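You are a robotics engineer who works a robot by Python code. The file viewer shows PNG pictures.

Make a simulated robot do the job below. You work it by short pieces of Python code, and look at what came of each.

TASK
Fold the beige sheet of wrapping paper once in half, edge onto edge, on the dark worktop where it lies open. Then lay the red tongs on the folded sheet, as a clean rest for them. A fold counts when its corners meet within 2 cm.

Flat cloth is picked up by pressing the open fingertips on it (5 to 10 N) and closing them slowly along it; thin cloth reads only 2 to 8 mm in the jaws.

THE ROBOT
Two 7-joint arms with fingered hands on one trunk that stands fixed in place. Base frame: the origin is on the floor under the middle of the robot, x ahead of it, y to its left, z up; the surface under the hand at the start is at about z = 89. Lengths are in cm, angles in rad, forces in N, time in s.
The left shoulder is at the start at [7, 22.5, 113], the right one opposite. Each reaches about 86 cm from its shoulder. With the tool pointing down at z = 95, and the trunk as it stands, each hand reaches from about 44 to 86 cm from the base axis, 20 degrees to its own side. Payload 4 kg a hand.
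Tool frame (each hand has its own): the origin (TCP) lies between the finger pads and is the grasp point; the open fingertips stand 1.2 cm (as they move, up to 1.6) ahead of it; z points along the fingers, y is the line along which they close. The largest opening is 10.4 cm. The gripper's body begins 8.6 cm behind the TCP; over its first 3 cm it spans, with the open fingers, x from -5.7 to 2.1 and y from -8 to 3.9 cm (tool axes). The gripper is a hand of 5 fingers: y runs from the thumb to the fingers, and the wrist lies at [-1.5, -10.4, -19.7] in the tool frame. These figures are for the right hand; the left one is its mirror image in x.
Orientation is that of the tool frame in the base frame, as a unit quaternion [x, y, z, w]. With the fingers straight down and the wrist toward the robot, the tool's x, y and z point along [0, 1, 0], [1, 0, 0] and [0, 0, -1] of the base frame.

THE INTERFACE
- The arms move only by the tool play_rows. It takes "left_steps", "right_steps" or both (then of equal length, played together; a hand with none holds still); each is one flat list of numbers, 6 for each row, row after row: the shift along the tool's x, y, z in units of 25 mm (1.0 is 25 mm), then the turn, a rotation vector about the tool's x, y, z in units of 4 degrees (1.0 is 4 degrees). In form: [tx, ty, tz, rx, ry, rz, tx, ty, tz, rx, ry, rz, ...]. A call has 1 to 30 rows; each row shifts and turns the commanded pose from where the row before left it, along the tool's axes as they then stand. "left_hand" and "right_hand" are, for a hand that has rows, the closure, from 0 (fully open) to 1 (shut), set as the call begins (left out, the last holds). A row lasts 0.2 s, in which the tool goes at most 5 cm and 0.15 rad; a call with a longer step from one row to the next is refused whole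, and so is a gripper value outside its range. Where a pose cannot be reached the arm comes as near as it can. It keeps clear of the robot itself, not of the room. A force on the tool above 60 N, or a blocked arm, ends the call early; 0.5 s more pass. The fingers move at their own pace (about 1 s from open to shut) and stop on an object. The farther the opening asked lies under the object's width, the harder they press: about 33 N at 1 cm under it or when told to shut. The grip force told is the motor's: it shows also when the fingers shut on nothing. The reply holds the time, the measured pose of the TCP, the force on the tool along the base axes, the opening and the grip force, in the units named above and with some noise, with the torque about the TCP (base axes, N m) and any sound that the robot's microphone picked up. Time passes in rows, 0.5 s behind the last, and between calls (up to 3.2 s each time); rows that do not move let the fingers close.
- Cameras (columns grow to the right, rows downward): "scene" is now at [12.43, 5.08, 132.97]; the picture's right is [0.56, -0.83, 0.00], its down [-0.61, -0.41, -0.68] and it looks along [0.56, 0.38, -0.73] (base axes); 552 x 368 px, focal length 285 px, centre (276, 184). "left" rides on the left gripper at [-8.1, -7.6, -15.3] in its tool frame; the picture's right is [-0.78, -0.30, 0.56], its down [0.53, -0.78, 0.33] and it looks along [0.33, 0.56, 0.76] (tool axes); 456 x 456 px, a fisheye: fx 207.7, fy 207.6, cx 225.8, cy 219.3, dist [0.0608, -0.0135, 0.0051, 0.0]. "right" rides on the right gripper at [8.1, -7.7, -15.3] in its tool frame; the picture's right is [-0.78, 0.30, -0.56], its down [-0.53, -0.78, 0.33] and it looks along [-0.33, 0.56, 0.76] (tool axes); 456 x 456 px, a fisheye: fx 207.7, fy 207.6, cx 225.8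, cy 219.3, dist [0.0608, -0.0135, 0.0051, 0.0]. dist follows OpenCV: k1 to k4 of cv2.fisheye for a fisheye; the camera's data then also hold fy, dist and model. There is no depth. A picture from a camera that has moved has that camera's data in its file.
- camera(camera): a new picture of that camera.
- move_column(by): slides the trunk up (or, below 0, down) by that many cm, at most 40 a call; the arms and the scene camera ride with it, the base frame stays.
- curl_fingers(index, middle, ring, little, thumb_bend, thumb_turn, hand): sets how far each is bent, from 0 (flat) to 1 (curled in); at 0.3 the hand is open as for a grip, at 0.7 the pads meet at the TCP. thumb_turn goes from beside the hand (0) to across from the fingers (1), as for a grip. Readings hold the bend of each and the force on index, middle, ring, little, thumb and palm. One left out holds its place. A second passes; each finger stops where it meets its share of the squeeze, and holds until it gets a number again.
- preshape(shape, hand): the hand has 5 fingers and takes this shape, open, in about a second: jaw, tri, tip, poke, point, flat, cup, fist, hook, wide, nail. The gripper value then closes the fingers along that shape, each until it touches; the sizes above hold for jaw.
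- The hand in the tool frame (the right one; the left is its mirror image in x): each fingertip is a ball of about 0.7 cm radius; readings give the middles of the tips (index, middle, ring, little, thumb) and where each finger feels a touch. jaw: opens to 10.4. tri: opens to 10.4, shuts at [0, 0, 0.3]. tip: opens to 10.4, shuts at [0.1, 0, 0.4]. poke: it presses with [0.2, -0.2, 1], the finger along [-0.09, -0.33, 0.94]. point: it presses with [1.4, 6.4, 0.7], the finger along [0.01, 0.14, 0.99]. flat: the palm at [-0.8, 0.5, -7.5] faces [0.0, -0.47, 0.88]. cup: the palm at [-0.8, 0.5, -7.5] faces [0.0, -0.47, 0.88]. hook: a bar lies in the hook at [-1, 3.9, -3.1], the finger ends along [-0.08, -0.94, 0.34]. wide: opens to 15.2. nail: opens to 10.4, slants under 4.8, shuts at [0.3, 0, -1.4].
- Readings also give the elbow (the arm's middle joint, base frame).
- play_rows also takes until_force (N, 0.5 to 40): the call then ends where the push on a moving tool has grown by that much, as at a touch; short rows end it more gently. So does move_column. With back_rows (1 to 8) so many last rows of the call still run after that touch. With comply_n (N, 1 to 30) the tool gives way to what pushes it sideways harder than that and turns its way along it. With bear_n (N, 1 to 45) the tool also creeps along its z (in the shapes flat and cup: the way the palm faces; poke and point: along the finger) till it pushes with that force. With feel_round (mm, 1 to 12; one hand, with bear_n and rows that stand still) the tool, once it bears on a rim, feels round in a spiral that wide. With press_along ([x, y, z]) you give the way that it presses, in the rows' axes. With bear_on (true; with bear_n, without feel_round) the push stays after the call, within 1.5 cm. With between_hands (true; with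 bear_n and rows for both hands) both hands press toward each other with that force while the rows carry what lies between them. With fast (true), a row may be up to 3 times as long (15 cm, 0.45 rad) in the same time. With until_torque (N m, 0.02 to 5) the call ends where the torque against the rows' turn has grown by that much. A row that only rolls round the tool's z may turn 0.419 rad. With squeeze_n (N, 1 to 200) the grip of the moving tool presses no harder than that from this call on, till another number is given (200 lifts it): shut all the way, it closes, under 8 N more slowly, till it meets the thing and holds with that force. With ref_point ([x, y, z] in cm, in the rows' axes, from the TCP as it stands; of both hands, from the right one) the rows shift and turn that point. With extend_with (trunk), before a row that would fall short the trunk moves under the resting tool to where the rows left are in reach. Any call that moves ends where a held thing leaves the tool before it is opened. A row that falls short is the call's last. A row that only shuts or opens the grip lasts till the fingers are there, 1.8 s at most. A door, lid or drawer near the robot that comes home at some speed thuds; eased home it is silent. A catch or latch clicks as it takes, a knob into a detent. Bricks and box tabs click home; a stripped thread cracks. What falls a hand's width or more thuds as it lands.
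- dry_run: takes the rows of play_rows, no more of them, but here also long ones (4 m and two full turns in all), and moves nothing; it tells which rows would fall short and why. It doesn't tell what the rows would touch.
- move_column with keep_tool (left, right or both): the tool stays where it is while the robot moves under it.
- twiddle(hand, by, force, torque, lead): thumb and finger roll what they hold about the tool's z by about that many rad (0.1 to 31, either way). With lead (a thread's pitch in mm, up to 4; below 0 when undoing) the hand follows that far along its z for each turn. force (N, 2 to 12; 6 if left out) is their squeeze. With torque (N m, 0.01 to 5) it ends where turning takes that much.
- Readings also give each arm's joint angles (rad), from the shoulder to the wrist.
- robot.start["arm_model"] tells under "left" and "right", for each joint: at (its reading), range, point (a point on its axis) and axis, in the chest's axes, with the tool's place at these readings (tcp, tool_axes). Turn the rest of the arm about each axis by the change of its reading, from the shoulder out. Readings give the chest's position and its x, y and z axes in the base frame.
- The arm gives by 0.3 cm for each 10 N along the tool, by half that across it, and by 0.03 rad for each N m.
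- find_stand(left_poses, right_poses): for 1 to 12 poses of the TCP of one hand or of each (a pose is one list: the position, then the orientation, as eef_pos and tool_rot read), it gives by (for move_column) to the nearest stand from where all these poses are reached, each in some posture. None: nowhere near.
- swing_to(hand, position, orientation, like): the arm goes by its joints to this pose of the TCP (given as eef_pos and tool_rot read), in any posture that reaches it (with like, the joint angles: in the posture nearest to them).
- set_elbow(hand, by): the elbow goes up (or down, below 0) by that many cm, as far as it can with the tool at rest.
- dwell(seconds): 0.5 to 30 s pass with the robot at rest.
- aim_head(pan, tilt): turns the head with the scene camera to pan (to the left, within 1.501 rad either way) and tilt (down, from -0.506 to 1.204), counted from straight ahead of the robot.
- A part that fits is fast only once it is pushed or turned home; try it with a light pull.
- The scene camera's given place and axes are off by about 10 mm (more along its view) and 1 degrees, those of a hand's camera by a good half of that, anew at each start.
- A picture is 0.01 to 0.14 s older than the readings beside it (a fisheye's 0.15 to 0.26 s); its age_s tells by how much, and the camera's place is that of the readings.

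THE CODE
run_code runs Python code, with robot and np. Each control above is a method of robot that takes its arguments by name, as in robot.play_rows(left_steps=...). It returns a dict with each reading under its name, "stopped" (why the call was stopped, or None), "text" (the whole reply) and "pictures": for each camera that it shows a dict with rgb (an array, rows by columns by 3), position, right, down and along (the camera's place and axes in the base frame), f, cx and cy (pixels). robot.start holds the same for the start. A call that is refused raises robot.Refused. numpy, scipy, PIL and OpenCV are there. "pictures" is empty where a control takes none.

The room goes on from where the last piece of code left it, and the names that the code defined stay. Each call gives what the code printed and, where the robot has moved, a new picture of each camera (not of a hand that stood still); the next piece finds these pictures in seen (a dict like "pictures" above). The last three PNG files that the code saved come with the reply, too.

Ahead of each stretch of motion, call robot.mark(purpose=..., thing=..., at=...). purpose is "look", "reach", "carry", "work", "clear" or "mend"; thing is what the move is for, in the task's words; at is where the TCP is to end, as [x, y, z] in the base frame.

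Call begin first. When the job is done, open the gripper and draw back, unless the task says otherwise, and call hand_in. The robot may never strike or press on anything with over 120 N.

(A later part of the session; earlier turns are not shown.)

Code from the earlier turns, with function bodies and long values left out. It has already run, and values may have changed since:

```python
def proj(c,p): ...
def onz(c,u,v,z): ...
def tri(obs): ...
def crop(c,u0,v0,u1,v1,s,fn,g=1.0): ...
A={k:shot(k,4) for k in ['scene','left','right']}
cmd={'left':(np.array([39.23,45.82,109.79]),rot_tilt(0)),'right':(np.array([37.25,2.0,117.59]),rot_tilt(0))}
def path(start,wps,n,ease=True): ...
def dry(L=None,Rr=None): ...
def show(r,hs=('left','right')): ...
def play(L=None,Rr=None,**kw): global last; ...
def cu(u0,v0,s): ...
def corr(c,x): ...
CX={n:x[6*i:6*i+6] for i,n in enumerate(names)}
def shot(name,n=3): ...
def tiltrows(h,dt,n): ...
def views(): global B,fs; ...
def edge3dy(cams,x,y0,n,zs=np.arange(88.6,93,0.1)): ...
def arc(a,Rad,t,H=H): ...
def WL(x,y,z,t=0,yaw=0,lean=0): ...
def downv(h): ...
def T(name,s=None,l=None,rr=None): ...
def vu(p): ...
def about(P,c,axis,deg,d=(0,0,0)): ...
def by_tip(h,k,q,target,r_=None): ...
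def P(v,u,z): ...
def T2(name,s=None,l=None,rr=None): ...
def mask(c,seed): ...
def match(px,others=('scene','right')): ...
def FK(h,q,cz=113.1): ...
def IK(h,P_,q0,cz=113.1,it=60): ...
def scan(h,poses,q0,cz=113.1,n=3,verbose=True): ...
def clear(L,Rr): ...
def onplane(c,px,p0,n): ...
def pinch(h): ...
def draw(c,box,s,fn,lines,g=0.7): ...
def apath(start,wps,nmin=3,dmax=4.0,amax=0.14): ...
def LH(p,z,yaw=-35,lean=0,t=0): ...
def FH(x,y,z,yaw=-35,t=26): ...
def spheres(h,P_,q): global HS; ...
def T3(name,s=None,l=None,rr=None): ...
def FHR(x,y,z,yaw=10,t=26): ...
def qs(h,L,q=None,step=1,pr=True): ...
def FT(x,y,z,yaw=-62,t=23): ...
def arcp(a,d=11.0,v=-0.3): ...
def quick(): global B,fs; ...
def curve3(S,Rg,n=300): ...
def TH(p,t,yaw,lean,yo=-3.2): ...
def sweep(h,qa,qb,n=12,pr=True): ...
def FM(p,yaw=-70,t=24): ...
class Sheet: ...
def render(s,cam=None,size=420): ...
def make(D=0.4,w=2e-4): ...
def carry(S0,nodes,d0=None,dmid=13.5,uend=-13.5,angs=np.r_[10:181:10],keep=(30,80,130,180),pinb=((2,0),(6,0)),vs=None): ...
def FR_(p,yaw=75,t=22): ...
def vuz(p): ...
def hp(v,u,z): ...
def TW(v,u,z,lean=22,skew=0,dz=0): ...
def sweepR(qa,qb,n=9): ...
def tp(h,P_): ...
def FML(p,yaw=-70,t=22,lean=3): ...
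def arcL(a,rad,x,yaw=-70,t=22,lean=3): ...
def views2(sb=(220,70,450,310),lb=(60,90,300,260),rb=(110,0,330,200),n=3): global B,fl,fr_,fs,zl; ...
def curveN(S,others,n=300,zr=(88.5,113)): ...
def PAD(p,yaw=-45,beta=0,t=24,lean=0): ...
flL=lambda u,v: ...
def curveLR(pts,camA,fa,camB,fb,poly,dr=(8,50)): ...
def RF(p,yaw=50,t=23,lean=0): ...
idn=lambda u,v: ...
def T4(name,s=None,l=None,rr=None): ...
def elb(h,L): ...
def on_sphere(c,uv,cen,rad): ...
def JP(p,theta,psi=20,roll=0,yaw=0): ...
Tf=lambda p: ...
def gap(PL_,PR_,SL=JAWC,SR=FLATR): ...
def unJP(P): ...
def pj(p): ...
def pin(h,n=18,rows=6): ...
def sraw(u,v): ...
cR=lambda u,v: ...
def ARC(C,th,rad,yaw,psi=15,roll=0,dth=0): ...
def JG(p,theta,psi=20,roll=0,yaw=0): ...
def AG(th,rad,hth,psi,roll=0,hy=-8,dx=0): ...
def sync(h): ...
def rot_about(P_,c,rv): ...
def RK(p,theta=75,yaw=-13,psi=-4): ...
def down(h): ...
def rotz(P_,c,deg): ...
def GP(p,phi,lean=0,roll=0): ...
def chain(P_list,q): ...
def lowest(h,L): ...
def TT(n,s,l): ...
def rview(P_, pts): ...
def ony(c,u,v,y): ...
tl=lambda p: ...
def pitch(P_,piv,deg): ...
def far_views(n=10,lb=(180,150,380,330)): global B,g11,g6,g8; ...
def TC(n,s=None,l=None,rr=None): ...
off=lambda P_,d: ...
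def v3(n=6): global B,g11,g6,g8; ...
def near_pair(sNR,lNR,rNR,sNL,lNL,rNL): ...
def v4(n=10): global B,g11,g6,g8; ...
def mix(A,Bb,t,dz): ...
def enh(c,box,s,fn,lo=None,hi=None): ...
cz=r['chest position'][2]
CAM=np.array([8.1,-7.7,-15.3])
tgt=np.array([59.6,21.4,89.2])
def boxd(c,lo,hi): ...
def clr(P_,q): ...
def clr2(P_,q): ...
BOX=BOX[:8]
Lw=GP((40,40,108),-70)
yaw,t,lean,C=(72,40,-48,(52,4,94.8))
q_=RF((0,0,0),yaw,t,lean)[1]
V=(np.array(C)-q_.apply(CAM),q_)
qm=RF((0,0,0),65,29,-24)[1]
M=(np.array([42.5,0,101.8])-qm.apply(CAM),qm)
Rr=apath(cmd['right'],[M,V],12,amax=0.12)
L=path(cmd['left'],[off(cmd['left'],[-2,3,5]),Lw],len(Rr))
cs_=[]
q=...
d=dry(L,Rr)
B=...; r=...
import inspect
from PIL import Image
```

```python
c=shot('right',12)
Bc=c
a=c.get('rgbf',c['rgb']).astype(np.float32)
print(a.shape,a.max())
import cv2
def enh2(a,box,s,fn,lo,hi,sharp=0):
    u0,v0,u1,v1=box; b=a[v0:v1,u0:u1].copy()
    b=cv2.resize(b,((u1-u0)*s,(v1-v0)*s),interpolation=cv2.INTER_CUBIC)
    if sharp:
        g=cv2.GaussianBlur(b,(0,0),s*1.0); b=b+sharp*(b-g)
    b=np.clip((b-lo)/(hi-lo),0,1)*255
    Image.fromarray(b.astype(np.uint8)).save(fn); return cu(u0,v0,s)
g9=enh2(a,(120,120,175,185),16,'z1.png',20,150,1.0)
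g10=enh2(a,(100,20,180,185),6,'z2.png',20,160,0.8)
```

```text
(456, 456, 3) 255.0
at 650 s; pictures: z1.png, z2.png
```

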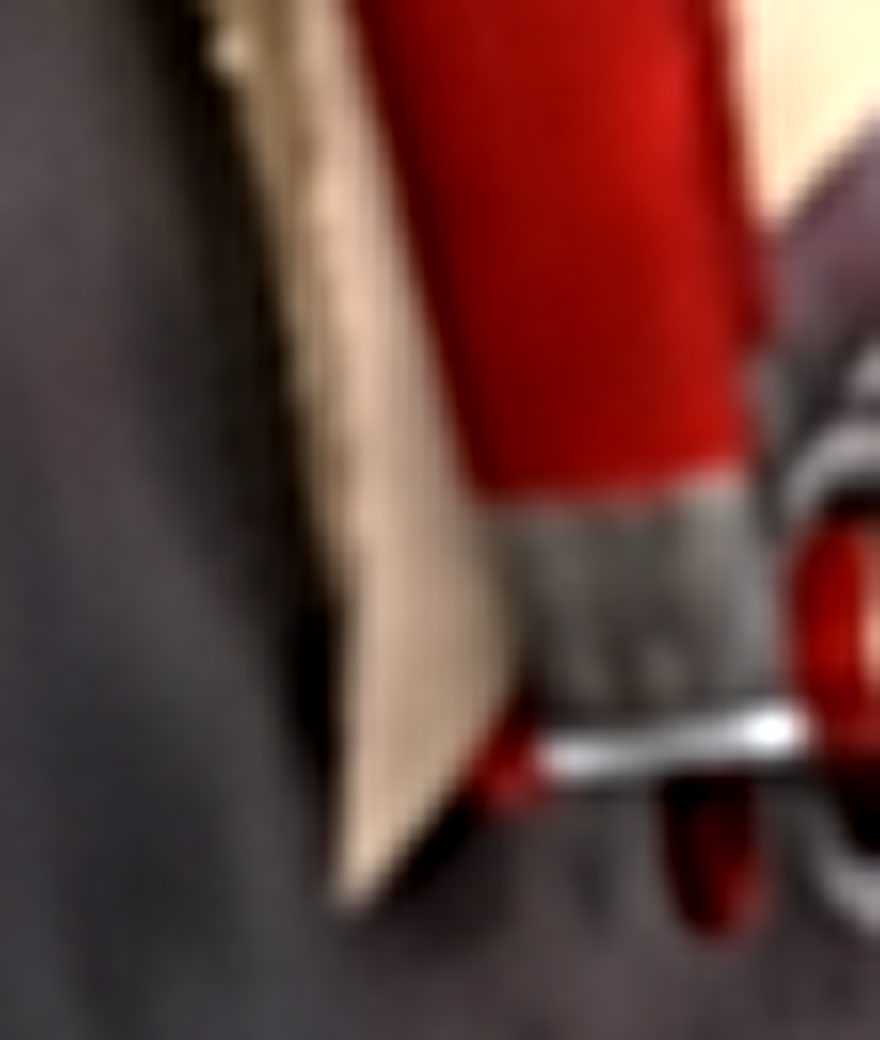

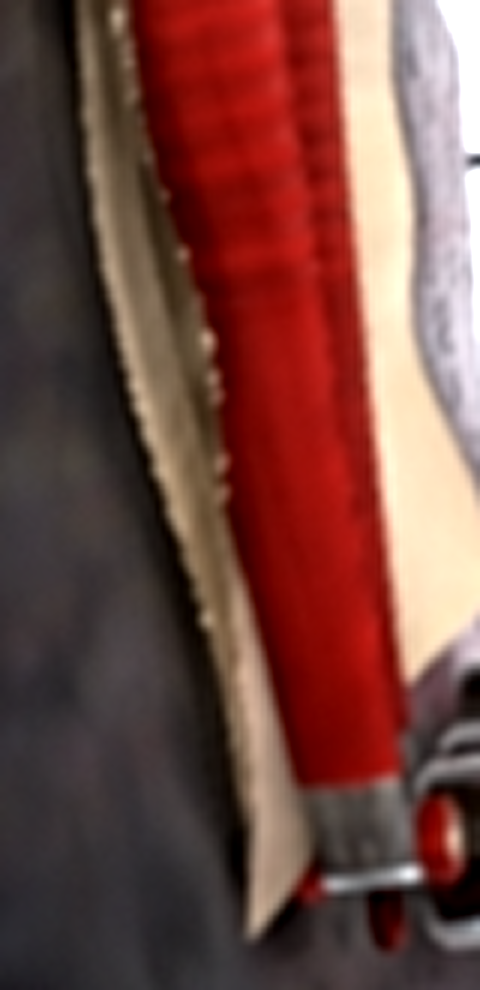

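```python
for nm,px in dict(FL=(345,918),end=(355,620),e2=(325,520),e3=(290,370),e4=(225,80)).items():
    u,v=g9(*px)
    print(nm,np.round([u,v],1),[np.round(onz(c,u,v,z),2) for z in (89.1,89.3,89.5,89.8)])
for nm,px in dict(a=(78,0),b=(85,130),c=(105,280),d=(150,460),e=(205,620),f=(235,760),g=(250,850),h=(250,940)).items():
    u,v=g10(*px)
    print(nm,np.round([u,v],1),[np.round(onz(c,u,v,z),2) for z in (89.1,89.3,89.5)])
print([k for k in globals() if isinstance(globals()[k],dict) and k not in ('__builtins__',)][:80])
```

```text
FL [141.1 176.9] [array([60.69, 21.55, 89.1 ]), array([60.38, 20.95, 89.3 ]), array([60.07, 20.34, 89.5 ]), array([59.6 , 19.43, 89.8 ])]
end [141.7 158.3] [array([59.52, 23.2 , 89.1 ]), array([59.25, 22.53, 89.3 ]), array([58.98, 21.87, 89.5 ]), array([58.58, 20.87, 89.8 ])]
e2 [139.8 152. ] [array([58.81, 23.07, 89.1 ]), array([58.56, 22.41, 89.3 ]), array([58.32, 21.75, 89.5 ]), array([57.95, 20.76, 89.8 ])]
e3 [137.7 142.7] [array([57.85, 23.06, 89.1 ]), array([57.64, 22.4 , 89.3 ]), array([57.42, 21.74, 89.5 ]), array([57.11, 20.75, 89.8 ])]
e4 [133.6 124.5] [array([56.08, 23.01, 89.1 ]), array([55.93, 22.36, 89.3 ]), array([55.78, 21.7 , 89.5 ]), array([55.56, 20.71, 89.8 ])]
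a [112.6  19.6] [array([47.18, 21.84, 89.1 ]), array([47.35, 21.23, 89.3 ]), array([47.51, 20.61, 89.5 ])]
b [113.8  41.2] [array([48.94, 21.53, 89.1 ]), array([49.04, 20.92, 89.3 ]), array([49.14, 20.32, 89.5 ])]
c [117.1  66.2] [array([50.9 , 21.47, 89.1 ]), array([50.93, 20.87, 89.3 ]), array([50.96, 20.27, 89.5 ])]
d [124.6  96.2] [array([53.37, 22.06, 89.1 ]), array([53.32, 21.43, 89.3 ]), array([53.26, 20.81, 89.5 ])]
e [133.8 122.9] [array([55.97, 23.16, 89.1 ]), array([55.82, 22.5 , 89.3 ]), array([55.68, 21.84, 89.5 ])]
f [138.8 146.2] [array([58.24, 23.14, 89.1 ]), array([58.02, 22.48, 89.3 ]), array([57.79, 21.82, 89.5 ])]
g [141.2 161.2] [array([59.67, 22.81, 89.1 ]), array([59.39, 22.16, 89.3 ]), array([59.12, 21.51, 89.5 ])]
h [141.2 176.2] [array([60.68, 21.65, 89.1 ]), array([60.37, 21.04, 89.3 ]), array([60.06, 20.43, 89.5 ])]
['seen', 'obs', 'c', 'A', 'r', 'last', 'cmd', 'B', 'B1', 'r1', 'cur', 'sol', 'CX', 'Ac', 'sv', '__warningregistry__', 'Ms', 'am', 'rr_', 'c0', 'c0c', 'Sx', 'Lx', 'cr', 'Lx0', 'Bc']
at 650 s; pictures: none, as the robot has not moved
```

```python
S=shot('scene',10); Lc=shot('left',10)
print(S['position'],Lc['position'])
for nm,cam in (('scene',S),('left',Lc)):
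    print(nm,[np.round(proj(cam,p),1) for p in ([36.7,18.9,89.2],[60.6,21.5,89.2],[60,34,92],[36,33,92])])
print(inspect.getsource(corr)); print(CX)
print(type(A),A.keys() if isinstance(A,dict) else None)
st=robot.start['pictures']['scene']; print({k:v for k,v in st.items() if k!='rgb'})
Image.fromarray(st['rgb']).resize((1104,736),Image.LANCZOS).save('st.png')
Image.fromarray(S['rgb']).resize((1104,736),Image.LANCZOS).save('S.png')
Image.fromarray(Lc['rgb']).resize((912,912),Image.LANCZOS).save('L.png')
```

```text
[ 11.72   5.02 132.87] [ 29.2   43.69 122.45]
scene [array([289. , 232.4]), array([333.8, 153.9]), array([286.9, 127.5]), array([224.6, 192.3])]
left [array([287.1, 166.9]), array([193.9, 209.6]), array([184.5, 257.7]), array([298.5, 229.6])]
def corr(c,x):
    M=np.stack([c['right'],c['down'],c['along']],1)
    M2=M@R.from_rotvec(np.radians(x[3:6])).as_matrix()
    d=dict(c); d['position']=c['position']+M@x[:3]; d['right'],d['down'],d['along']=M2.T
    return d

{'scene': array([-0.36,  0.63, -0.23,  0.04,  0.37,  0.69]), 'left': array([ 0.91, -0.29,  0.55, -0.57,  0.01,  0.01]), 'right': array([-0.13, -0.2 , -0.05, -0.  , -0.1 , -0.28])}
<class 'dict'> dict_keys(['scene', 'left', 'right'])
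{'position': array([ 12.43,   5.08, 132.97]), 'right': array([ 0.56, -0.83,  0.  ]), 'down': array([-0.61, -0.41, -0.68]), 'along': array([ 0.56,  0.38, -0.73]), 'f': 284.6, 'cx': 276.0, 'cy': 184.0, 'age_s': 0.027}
at 650 s; pictures: st.png, S.png, L.png
```

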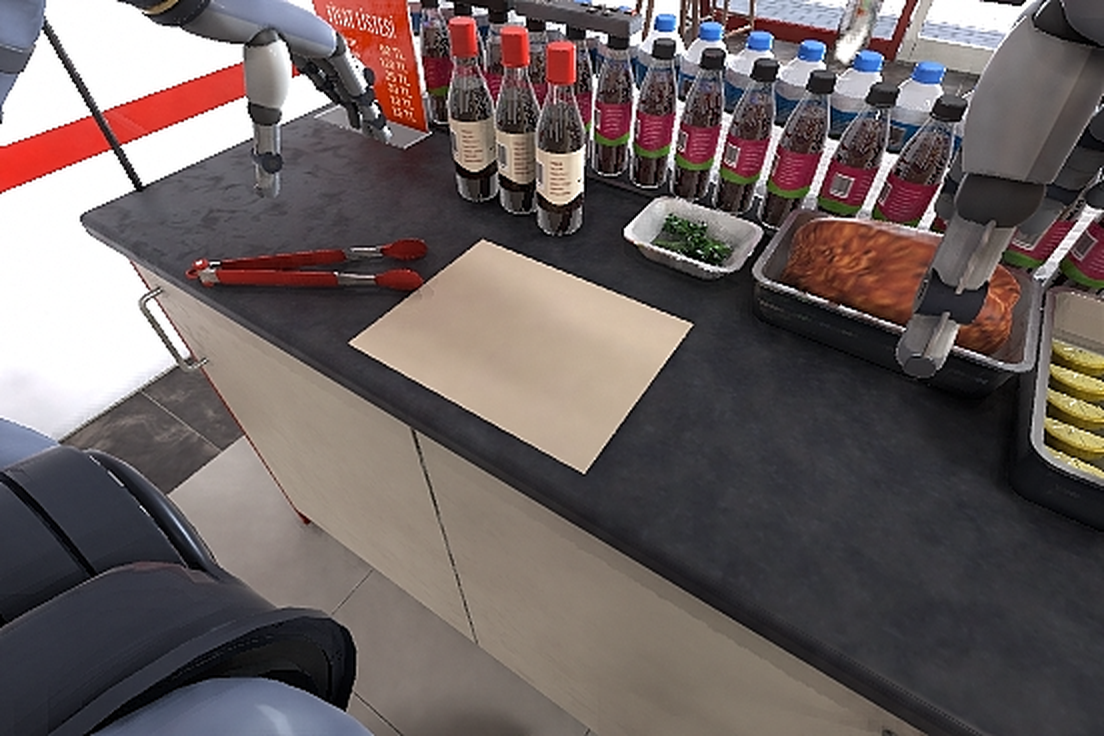

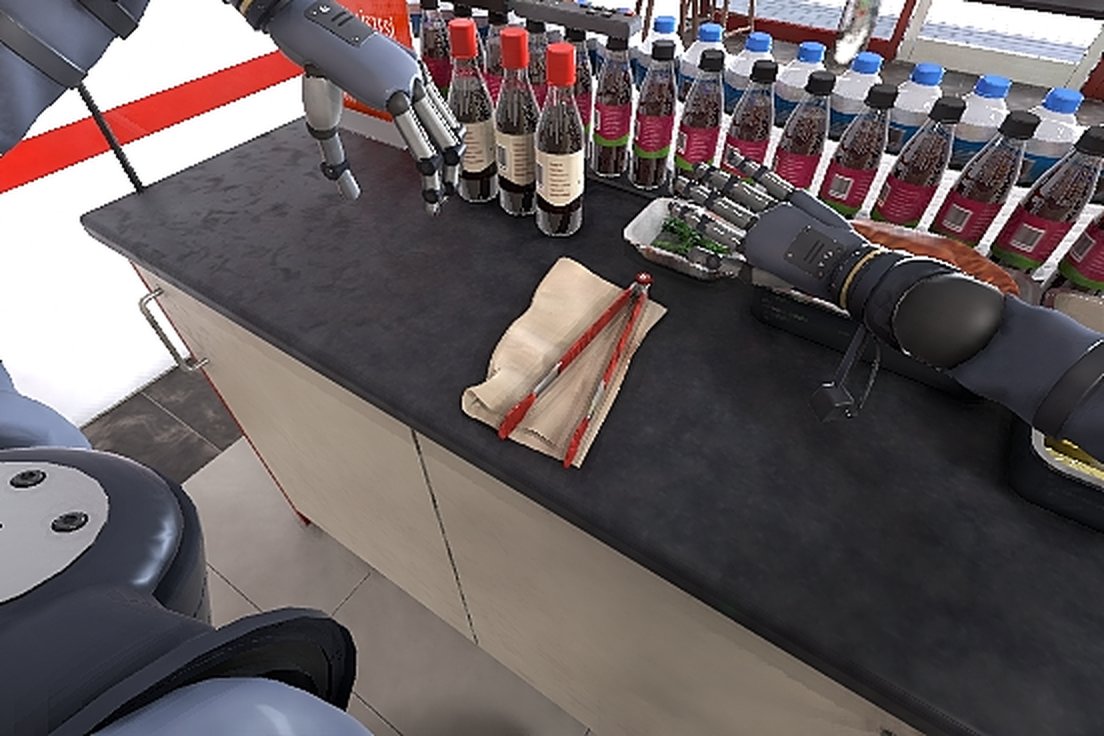

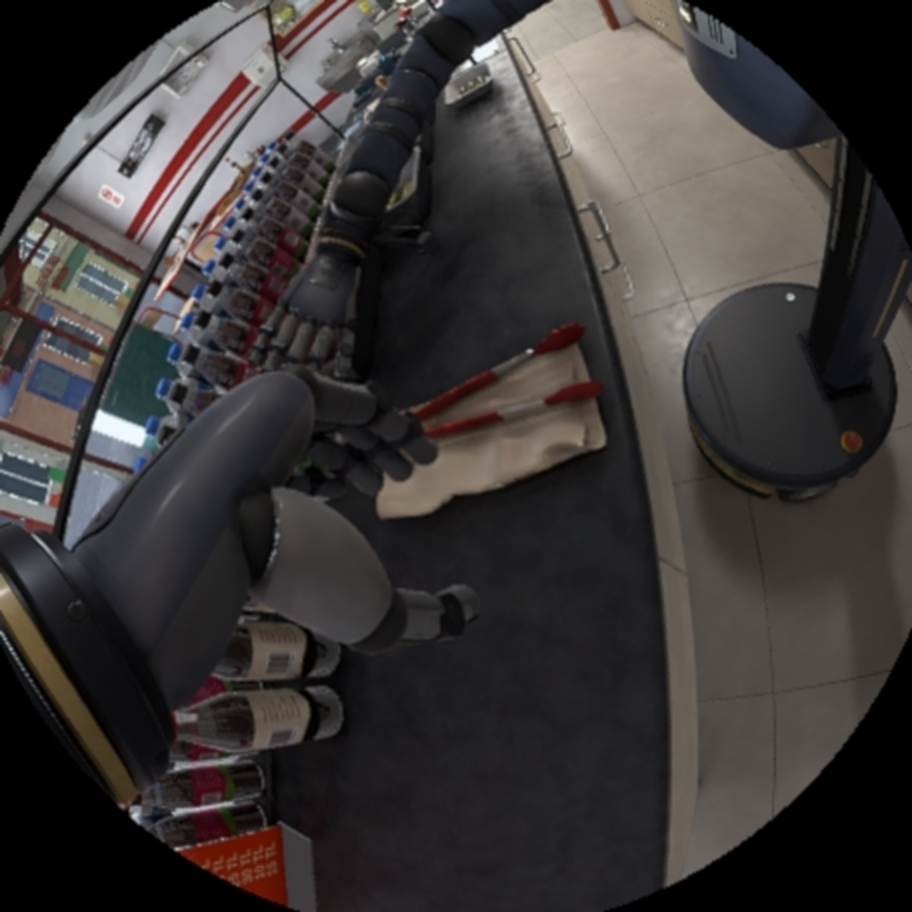

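```python
st0=dict(S); st0['rgb']=st['rgb']
g2=cu(0,0,2)
cs={k:onz(S,*g2(*p),89.2) for k,p in dict(NL=(349,343),FL=(483,239),FR=(693,324),NR=(584,473)).items()}
print({k:np.round(v,2) for k,v in cs.items()})
for a_,b_ in (('NL','FL'),('NR','FR'),('NL','NR'),('FL','FR')): print(a_,b_,np.linalg.norm(cs[a_]-cs[b_]).round(2))
aS=S.get('rgbf',S['rgb']).astype(np.float32)
g12=enh2(aS,(270,125,345,245),9,'z1.png',30,230,0)
g13=enh2(aS,(275,205,310,240),24,'z2.png',30,230,0)
g14=enh2(aS,(305,130,345,180),20,'z3.png',30,230,0)
```

```text
{'NL': array([36.28, 48.11, 89.2 ]), 'FL': array([59.75, 48.03, 89.2 ]), 'FR': array([59.7, 18. , 89.2]), 'NR': array([36.27, 18.07, 89.2 ])}
NL FL 23.47
NR FR 23.43
NL NR 30.04
FL FR 30.04
at 650 s; pictures: z1.png, z2.png, z3.png
```

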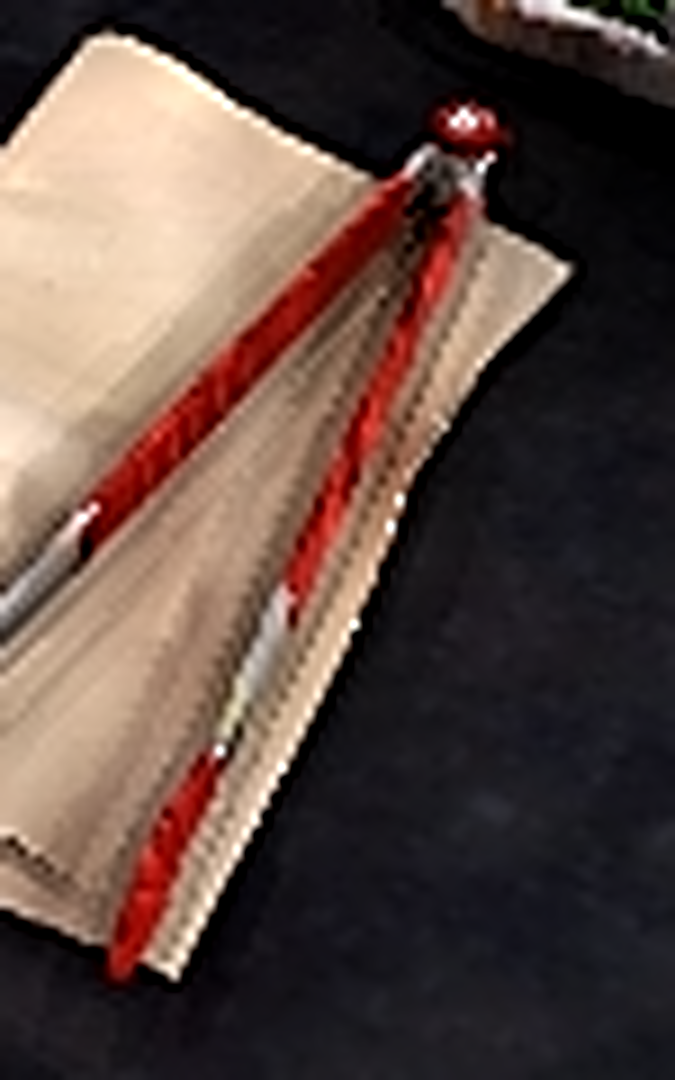

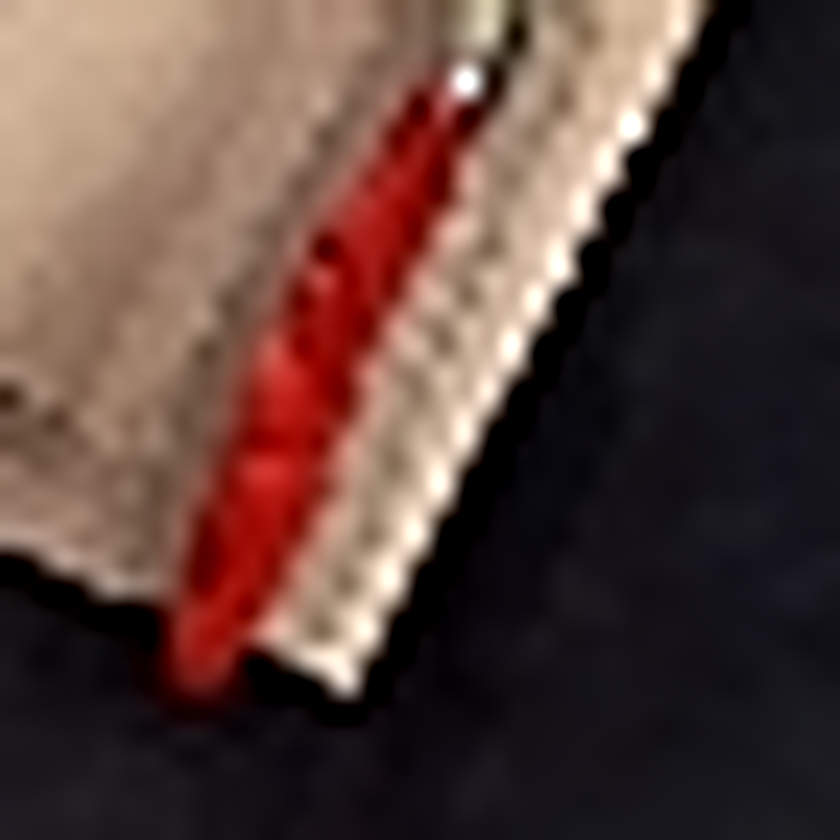

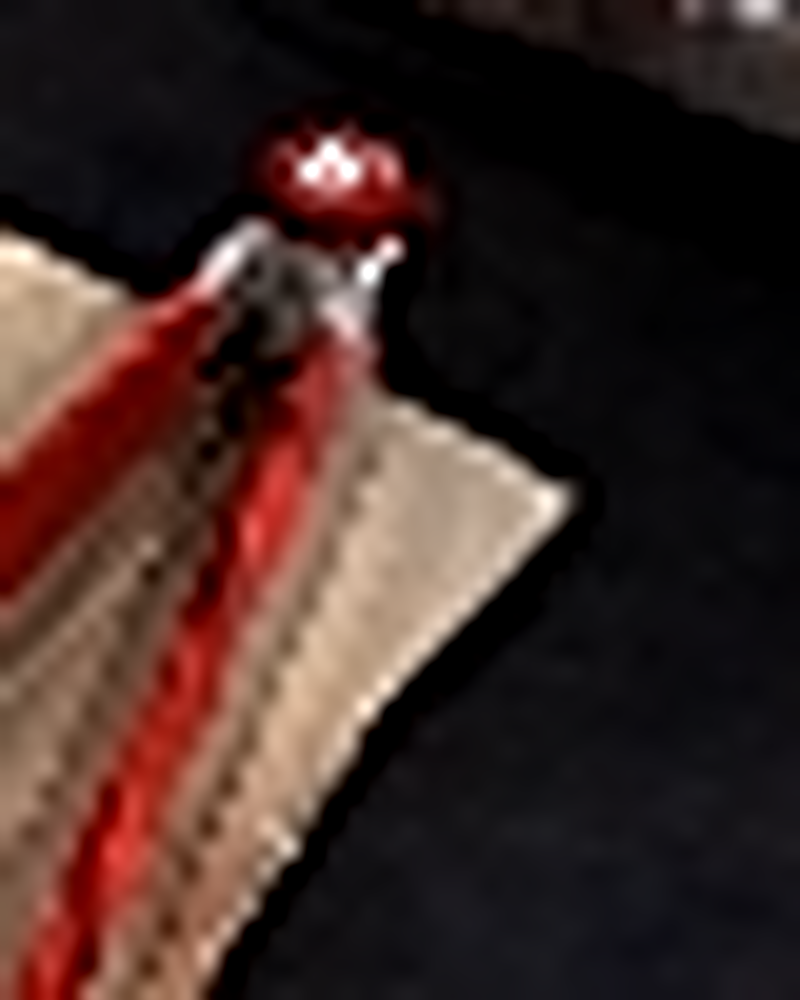

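```python
print('FL',tri([(S,*g14(578,490)),(c,*g9(345,918))]))
print('NR',onz(S,*g13(350,700),89.2))
# silhouette of the open edge in the scene picture, sub-pixel
gS=aS.mean(2)
edge=[]
for v in range(157,232,3):
    row=gS[v]; 
    us=np.arange(285,340); i=max(u for u in us if row[u]>100)
    u=i+(row[i]-95)/(row[i]-row[i+1]); edge.append((u,v))
for u,v in edge: print(round(u,1),v,np.round(onz(S,u,v,89.2),2))
# silhouette in the low hand picture
gR=a.mean(2)
print()
edR=[]
for v in range(8,178,6):
    row=gR[v]; us=np.arange(105,150)
    cand=[u for u in us if row[u]>82 and a[v,u,0]-a[v,u,2]>8]
    if not cand: continue
    i=cand[0]; u=i-(row[i]-78)/(row[i]-row[i-1]) if row[i]!=row[i-1] else i
    edR.append((u,v)); print(round(u,1),v,np.round(onz(c,u,v,89.2),2))
```

```text
FL (array([60.72, 21.63, 89.05]), [array([-0. , -0.1]), array([-0.3, -0.1])])
NR [36.47 18.75 89.2 ]
331.2 157 [59.29 21.54 89.2 ]
328.4 160 [58.02 21.62 89.2 ]
325.4 163 [56.75 21.73 89.2 ]
322.6 166 [55.54 21.8  89.2 ]
320.8 169 [54.47 21.7  89.2 ]
319.5 172 [53.48 21.5  89.2 ]
317.3 175 [52.41 21.46 89.2 ]
315.2 178 [51.37 21.42 89.2 ]
314.4 181 [50.49 21.15 89.2 ]
313.4 184 [49.62 20.91 89.2 ]
311.7 187 [48.68 20.8  89.2 ]
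310.7 190 [47.83 20.58 89.2 ]
309.4 193 [46.98 20.4  89.2 ]
308.5 196 [46.18 20.17 89.2 ]
306.8 199 [45.31 20.06 89.2 ]
305.5 202 [44.49 19.9  89.2 ]
303.8 205 [43.65 19.81 89.2 ]
302.5 208 [42.87 19.65 89.2 ]
300.6 211 [42.03 19.6  89.2 ]
299.5 214 [41.3  19.41 89.2 ]
297.6 217 [40.49 19.35 89.2 ]
296.3 220 [39.76 19.2  89.2 ]
294.5 223 [39.   19.13 89.2 ]
292.8 226 [38.26 19.05 89.2 ]
291.5 229 [37.56 18.91 89.2 ]

115.4 50 [49.66 21.34 89.2 ]
115.7 56 [50.12 21.22 89.2 ]
116.8 62 [50.59 21.26 89.2 ]
118.0 68 [51.05 21.32 89.2 ]
119.2 74 [51.52 21.38 89.2 ]
120.6 80 [52.   21.47 89.2 ]
122.0 86 [52.49 21.57 89.2 ]
123.6 92 [52.99 21.69 89.2 ]
125.5 98 [53.51 21.9  89.2 ]
127.8 104 [54.07 22.21 89.2 ]
133.8 122 [55.82 22.88 89.2 ]
138.2 128 [56.68 23.91 89.2 ]
138.2 134 [57.15 23.48 89.2 ]
138.7 140 [57.67 23.25 89.2 ]
140.1 146 [58.28 23.25 89.2 ]
140.7 152 [58.79 23.   89.2 ]
141.9 158 [59.39 22.93 89.2 ]
141.6 164 [59.78 22.4  89.2 ]
141.3 170 [60.13 21.84 89.2 ]
at 650 s; pictures: none, as the robot has not moved
```

```python
for k in ('A','B','B1','Ac','seen','Ms','Sx','Lx','cr','c0','c0c','cur','sv'):
    d=globals()[k]
    if 'right' in d and isinstance(d['right'],dict): print(k,{n:np.round(d[n]['position'],1) for n in d if isinstance(d[n],dict) and 'position' in d[n]})
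    elif 'position' in d: print(k,np.round(d['position'],1))
    else: print(k,list(d)[:6])
cA=A['right']
print([np.round(proj(cA,p),1) for p in ([36.7,18.9,89.2],[60.7,21.6,89.1],[50,21,89.2])])
Image.fromarray(cA['rgb']).resize((912,912),Image.LANCZOS).save('A.png')
```

```text
A {'scene': array([ 12.4,   5.1, 133. ]), 'left': array([ 31.6,  37.7, 125.2]), 'right': array([ 29.7,  10.2, 133. ])}
B {'scene': array([ 11.7,   5. , 132.9]), 'left': array([ 29.2,  43.7, 122.4]), 'right': array([51.8,  4.3, 94.8])}
B1 {'scene': array([ 12.4,   5.1, 132.9]), 'left': array([ 40. ,  34.1, 110.8]), 'right': array([ 40.8,  26.9, 109.2])}
Ac {'scene': array([ 11.7,   5. , 132.7]), 'left': array([ 31.8,  37.1, 124.3]), 'right': array([ 29.8,  10.5, 133.1])}
seen {'scene': array([ 12.4,   5.1, 133.1]), 'right': array([52. ,  4.2, 94.9]), 'left': array([ 29.7,  44.2, 123.3])}
Ms ['scene', 'left', 'right']
Sx [ 11.7   5.  133.2]
Lx [ 35.5  42.5 108.3]
cr [ 38.9  -3.5 102.3]
c0 [ 12.4   5.1 133. ]
c0c [ 11.7   5.  132.7]
cur ['NL', 'NR', 'FL', 'FR']
sv ['left', 'right']
[array([ 76.9, 242.5]), array([128.8, 156.6]), array([104.8, 187.9])]
at 650 s; pictures: A.png
```

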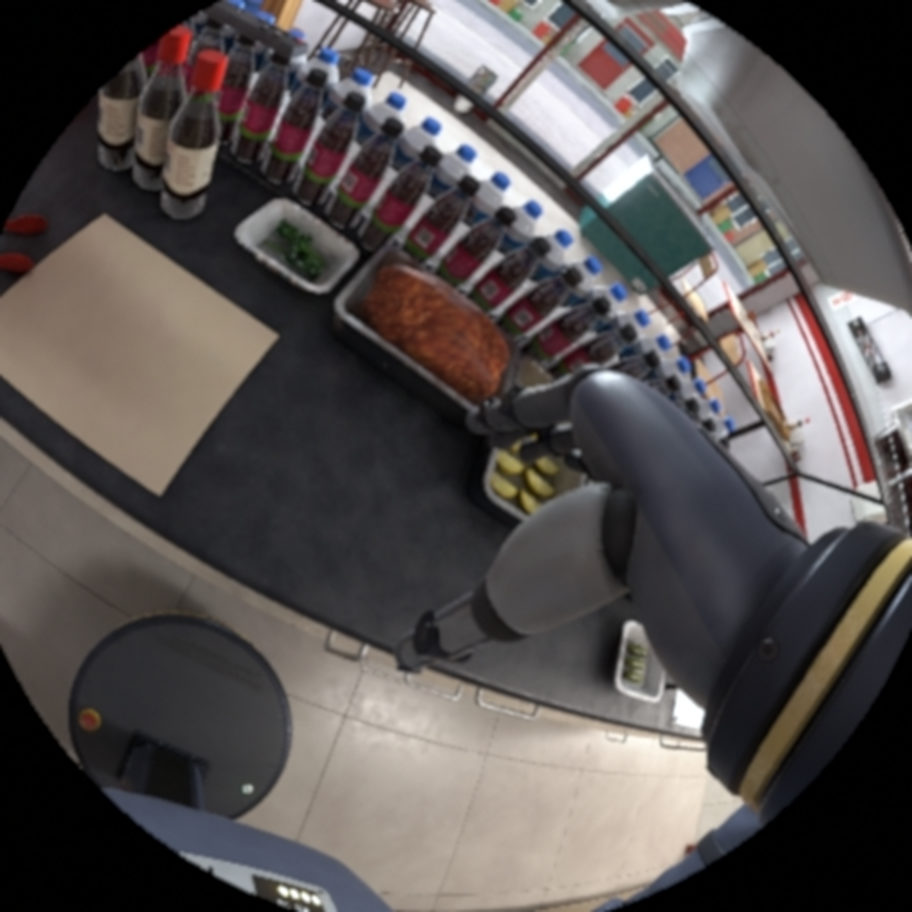

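```python
from scipy.optimize import brentq
eu=np.array(edge); 
def sil(v): return np.interp(v,np.r_[154.0,eu[:,1]],np.r_[333.6,eu[:,0]])
flap=[]
for px in [(285,0),(300,120),(315,230),(345,430),(365,560),(350,720),(340,850)]:
    u,v=g9(*px)
    def f(z):
        p=onz(c,u,v,z); s=proj(S,p); return s[0]-sil(s[1])
    z=brentq(f,88.5,91.5); flap.append(onz(c,u,v,z)); print(px,np.round(flap[-1],2))
flap=np.array(flap)
def los(C,Pt):
    C=np.array(C,float);Pt=np.array(Pt,float)
    ts=np.linspace(0.6,1,400); ps=C+ts[:,None]*(Pt-C)
    yy=np.interp(ps[:,0],flap[:,0],flap[:,1]); i=np.argmax(ps[:,1]>yy)
    return round(np.interp(ps[i,0],flap[:,0],flap[:,2])-ps[i,2],2)
for C in [(51.8,4.3,94.8),(47,14,93),(44,8,92.7),(47,10,92.7),(44,14,92.7),(42,10,92.7),(42,14,92.7),(40,12,92.7),(47,6,92.7)]:
    print(C,'H1',los(C,(59.7,22.5,89.3)),'H2',los(C,(59.5,23.3,89.1)))
def camP(C,yaw,t,lean):
    q=RF((0,0,0),yaw,t,lean)[1]; return (np.array(C,float)-q.apply(CAM),q)
q0=r['right_joint angles']
axis=np.array([-0.33,0.56,0.76])
for C in [(47,10,93),(44,8,93),(44,12,93),(47,6,93)]:
    out=[]
    for yaw in (55,62,72,82):
        for t in (35,42,50):
            for lean in (-40,-48,-56,-64):
                P_=camP(C,yaw,t,lean); q,err,mg,_=IK('right',P_,q0,cz,it=25)
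                d=np.array([59.6,23,89.2])-C; ang=np.degrees(np.arccos(P_[1].apply(axis)@d/np.linalg.norm(d)))
                if err<0.2: out.append((clr2(P_,q),yaw,t,lean,round(mg.min(),2),round(ang)))
    out.sort(key=lambda o:-o[0][0]); print(C); [print('  ',o) for o in out[:5]]
```

```text
(285, 0) [55.36 21.47 89.96]
(300, 120) [56.   21.45 89.92]
(315, 230) [56.58 21.41 89.89]
(345, 430) [57.68 21.35 89.84]
(365, 560) [58.42 21.32 89.8 ]
(350, 720) [59.4  21.43 89.47]
(340, 850) [60.24 21.53 89.19]
(51.8, 4.3, 94.8) H1 -0.1 H2 0.02
(47, 14, 93) H1 0.02 H2 -0.02
(44, 8, 92.7) H1 0.22 H2 0.29
(47, 10, 92.7) H1 0.15 H2 0.22
(44, 14, 92.7) H1 0.09 H2 0.08
(42, 10, 92.7) H1 0.2 H2 0.26
(42, 14, 92.7) H1 0.11 H2 0.11
(40, 12, 92.7) H1 0.18 H2 0.22
(47, 6, 92.7) H1 0.13 H2 0.31
(47, 10, 93)
   ((np.float64(0.8), (0, 21)), 82, 42, -48, np.float64(0.06), 24)
   ((np.float64(0.7), (4, 7)), 72, 42, -40, np.float64(0.08), 16)
   ((np.float64(0.7), (0, 21)), 72, 50, -40, np.float64(0.06), 23)
   ((np.float64(0.7), (0, 21)), 72, 50, -48, np.float64(0.0), 26)
   ((np.float64(0.7), (4, 7)), 82, 42, -40, np.float64(0.15), 21)
(44, 8, 93)
   ((np.float64(0.8), (0, 21)), 82, 42, -48, np.float64(0.04), 24)
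   ((np.float64(0.7), (4, 7)), 72, 42, -40, np.float64(0.03), 15)
   ((np.float64(0.7), (0, 21)), 72, 50, -40, np.float64(0.04), 22)
   ((np.float64(0.7), (4, 7)), 82, 42, -40, np.float64(0.12), 21)
   ((np.float64(0.7), (0, 21)), 82, 50, -40, np.float64(0.08), 29)
(44, 12, 93)
   ((np.float64(0.8), (0, 21)), 82, 42, -48, np.float64(0.04), 31)
   ((np.float64(0.7), (4, 7)), 72, 42, -40, np.float64(0.02), 21)
   ((np.float64(0.7), (0, 21)), 72, 50, -40, np.float64(0.02), 29)
   ((np.float64(0.7), (4, 7)), 82, 42, -40, np.float64(0.12), 29)
   ((np.float64(0.7), (0, 21)), 82, 50, -40, np.float64(0.08), 36)
(47, 6, 93)
   ((np.float64(0.8), (4, 1)), 72, 42, -40, np.float64(0.09), 14)
   ((np.float64(0.8), (0, 21)), 72, 42, -48, np.float64(0.0), 17)
   ((np.float64(0.8), (0, 21)), 82, 42, -48, np.float64(0.06), 18)
   ((np.float64(0.7), (0, 21)), 72, 50, -40, np.float64(0.07), 20)
   ((np.float64(0.7), (0, 21)), 72, 50, -48, np.float64(0.0), 22)
at 650 s; pictures: none, as the robot has not moved
```

```python
W=camP((45,7.5,93.3),78,44,-44)
rows=path(cmd['right'],[W],9)
q=q0
for P_ in rows:
    q,err,mg,_=IK('right',P_,q,cz,it=20); print(np.round(P_[0],1),clr2(P_,q),round(err,2),round(mg.min(),2))
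t=dry(None,rows); print(t[:600])
```

```text
[66.2 16.1 96.2] (np.float64(2.4), (4, 1)) 0.01 0.09
[65.3 16.6 96.1] (np.float64(2.4), (4, 1)) 0.01 0.09
[64.2 17.3 95.9] (np.float64(2.2), (0, 21)) 0.01 0.09
[63.  18.1 95.7] (np.float64(2.0), (0, 21)) 0.01 0.09
[61.7 18.9 95.5] (np.float64(1.8), (0, 21)) 0.01 0.08
[60.5 19.7 95.3] (np.float64(1.6), (0, 21)) 0.01 0.08
[59.4 20.4 95.1] (np.float64(1.4), (0, 21)) 0.01 0.07
[58.5 20.9 95. ] (np.float64(1.2), (0, 21)) 0.01 0.07
[57.9 21.3 94.9] (np.float64(1.1), (0, 21)) 0.01 0.07
every row is in reach
right fingertips at the last pose, as now bent (base frame): [[52.3, 27.7, 100.2], [53.9, 28.4, 102.1], [55.4, 27.2, 103.3], [56.9, 24.3, 104.5], [50.2, 23.6, 97.4]]
at 650 s; pictures: scene
```

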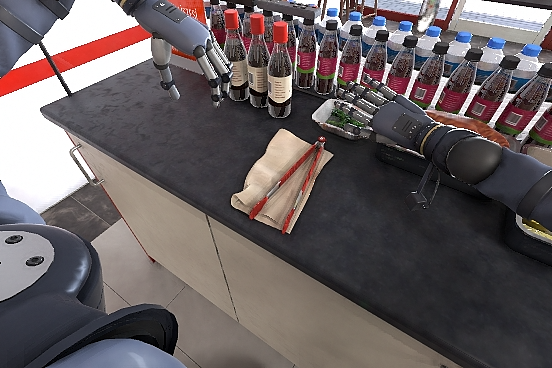

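```python
robot.mark(purpose='look',thing='far corners of the folded sheet',at=[float(x) for x in W[0]])
r=play(None,rows,until_force=8); show(r,('right',))
c2=shot('right',14); a2=c2['rgbf'].astype(np.float32)
print(c2['position'])
pFL=proj(c2,[60.72,21.63,89.05]); print(pFL,proj(c2,(59.7,22.5,89.3)),proj(c2,(59.5,23.3,89.1)))
u0,v0=int(pFL[0])-25,int(pFL[1])-50
g15=enh2(a2,(u0,v0,u0+55,v0+60),16,'z1.png',15,140,0.8)
g16=enh2(a2,(max(u0-25,0),max(v0-110,0),u0+65,v0+60),6,'z2.png',15,150,0.6)
print(u0,v0)
```

```text
t 654.9 stopped None
right pos [57.95 21.27 94.9 ] cmd [57.9  21.29 94.86] roterr deg [-0.13 -0.44 -0.31] F [0.4, -0.4, -0.1] M [0.02, -0.01, 0.0] w 9.6 gf 0.0
   ff [0.0, 0.1, 0.0, 0.1, 0.0, 0.1] tips [[1.12, 9.55, -2.51], [-1.14, 10.61, -2.04], [-3.3, 9.74, -2.41], [-5.55, 7.52, -3.69], [4.01, 5.66, -4.62]] elbow [38.62, -27.5, 104.5]
[44.68  7.8  93.11]
[173.03 288.97] [172.85 275.53] [170.48 268.87]
148 238
at 655 s; pictures: scene, right, z1.png, z2.png
```

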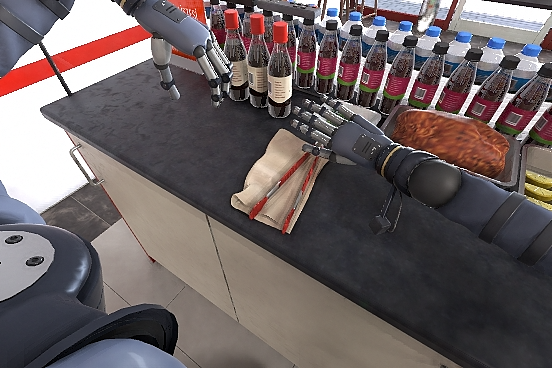

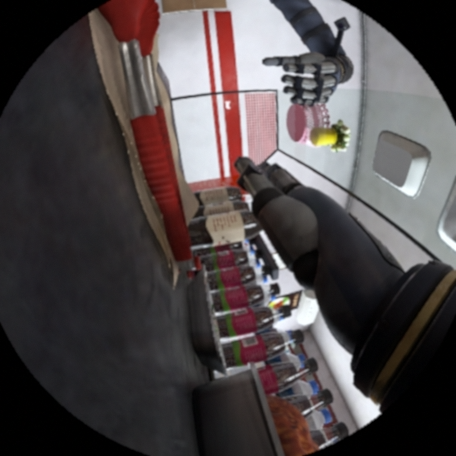

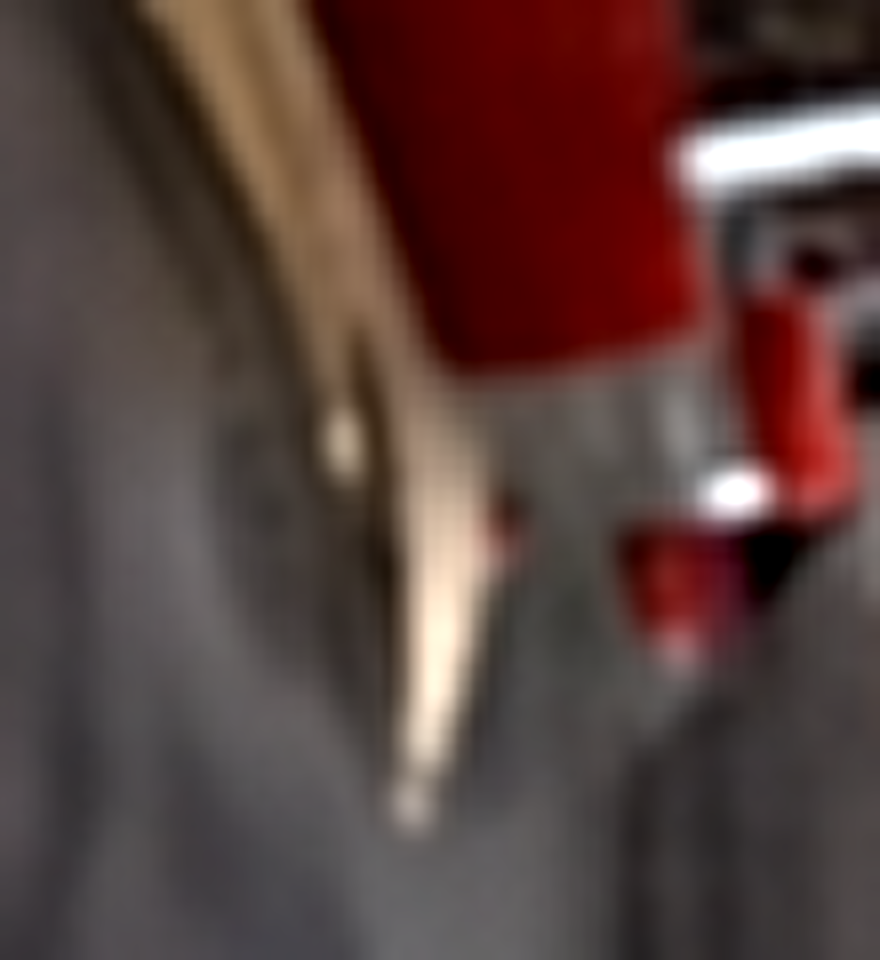

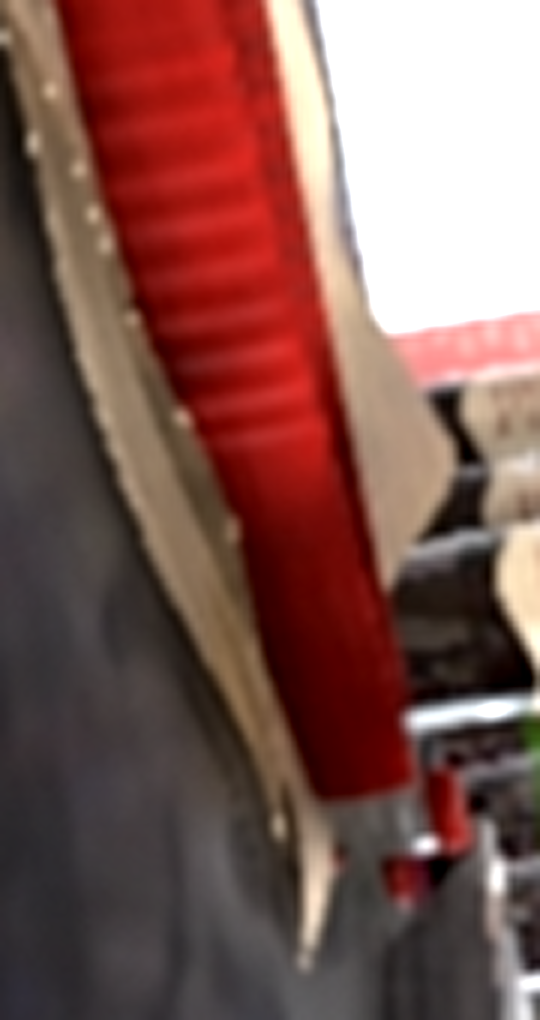

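```python
FLp,e=tri([(S,*g14(572,492)),(c,*g9(345,900)),(c2,*g15(413,808))]); print('FL',FLp,e)
for z in (89.0,89.1,89.2,89.3):
    p=onz(c2,*g15(343,450),z); print(z,'FR',np.round(p,2),'d',np.round(np.linalg.norm(p-FLp),2),'len',np.linalg.norm(p-onz(S,*g13(345,690),89.1)).round(2),'in V',np.round(proj(c,p),1))
print(proj(c2,[[36.5,18.8,89.1],[37.7,19,89.3],[42,19.6,89.1]]))
g17=enh2(a2,(60,0,180,130),8,'z1.png',15,170,0.6)
Image.fromarray(c2['rgb']).rotate(90).resize((1140,1140),Image.LANCZOS).save('z2.png')
aL=Lc['rgbf'].astype(np.float32)
g18=enh2(aL,(200,150,320,270),8,'z3.png',20,190,0.6)
```

```text
FL [60.61 21.65 89.09] [array([ 0. , -0.1]), array([-0.1, -0.2]), array([-0.2,  0. ])]
89.0 FR [59.26 23.55 89.  ] d 2.34 len 23.16 in V [140.9 154.5]
89.1 FR [58.9  23.17 89.1 ] d 2.29 len 22.74 in V [140.3 152.5]
89.2 FR [58.55 22.79 89.2 ] d 2.36 len 22.32 in V [139.6 150.5]
89.3 FR [58.19 22.4  89.3 ] d 2.54 len 21.9 in V [139.  148.3]
[[ 84.46 -28.53]
 [ 90.74  -9.02]
 [100.09  69.76]]
at 655 s; pictures: z1.png, z2.png, z3.png
```

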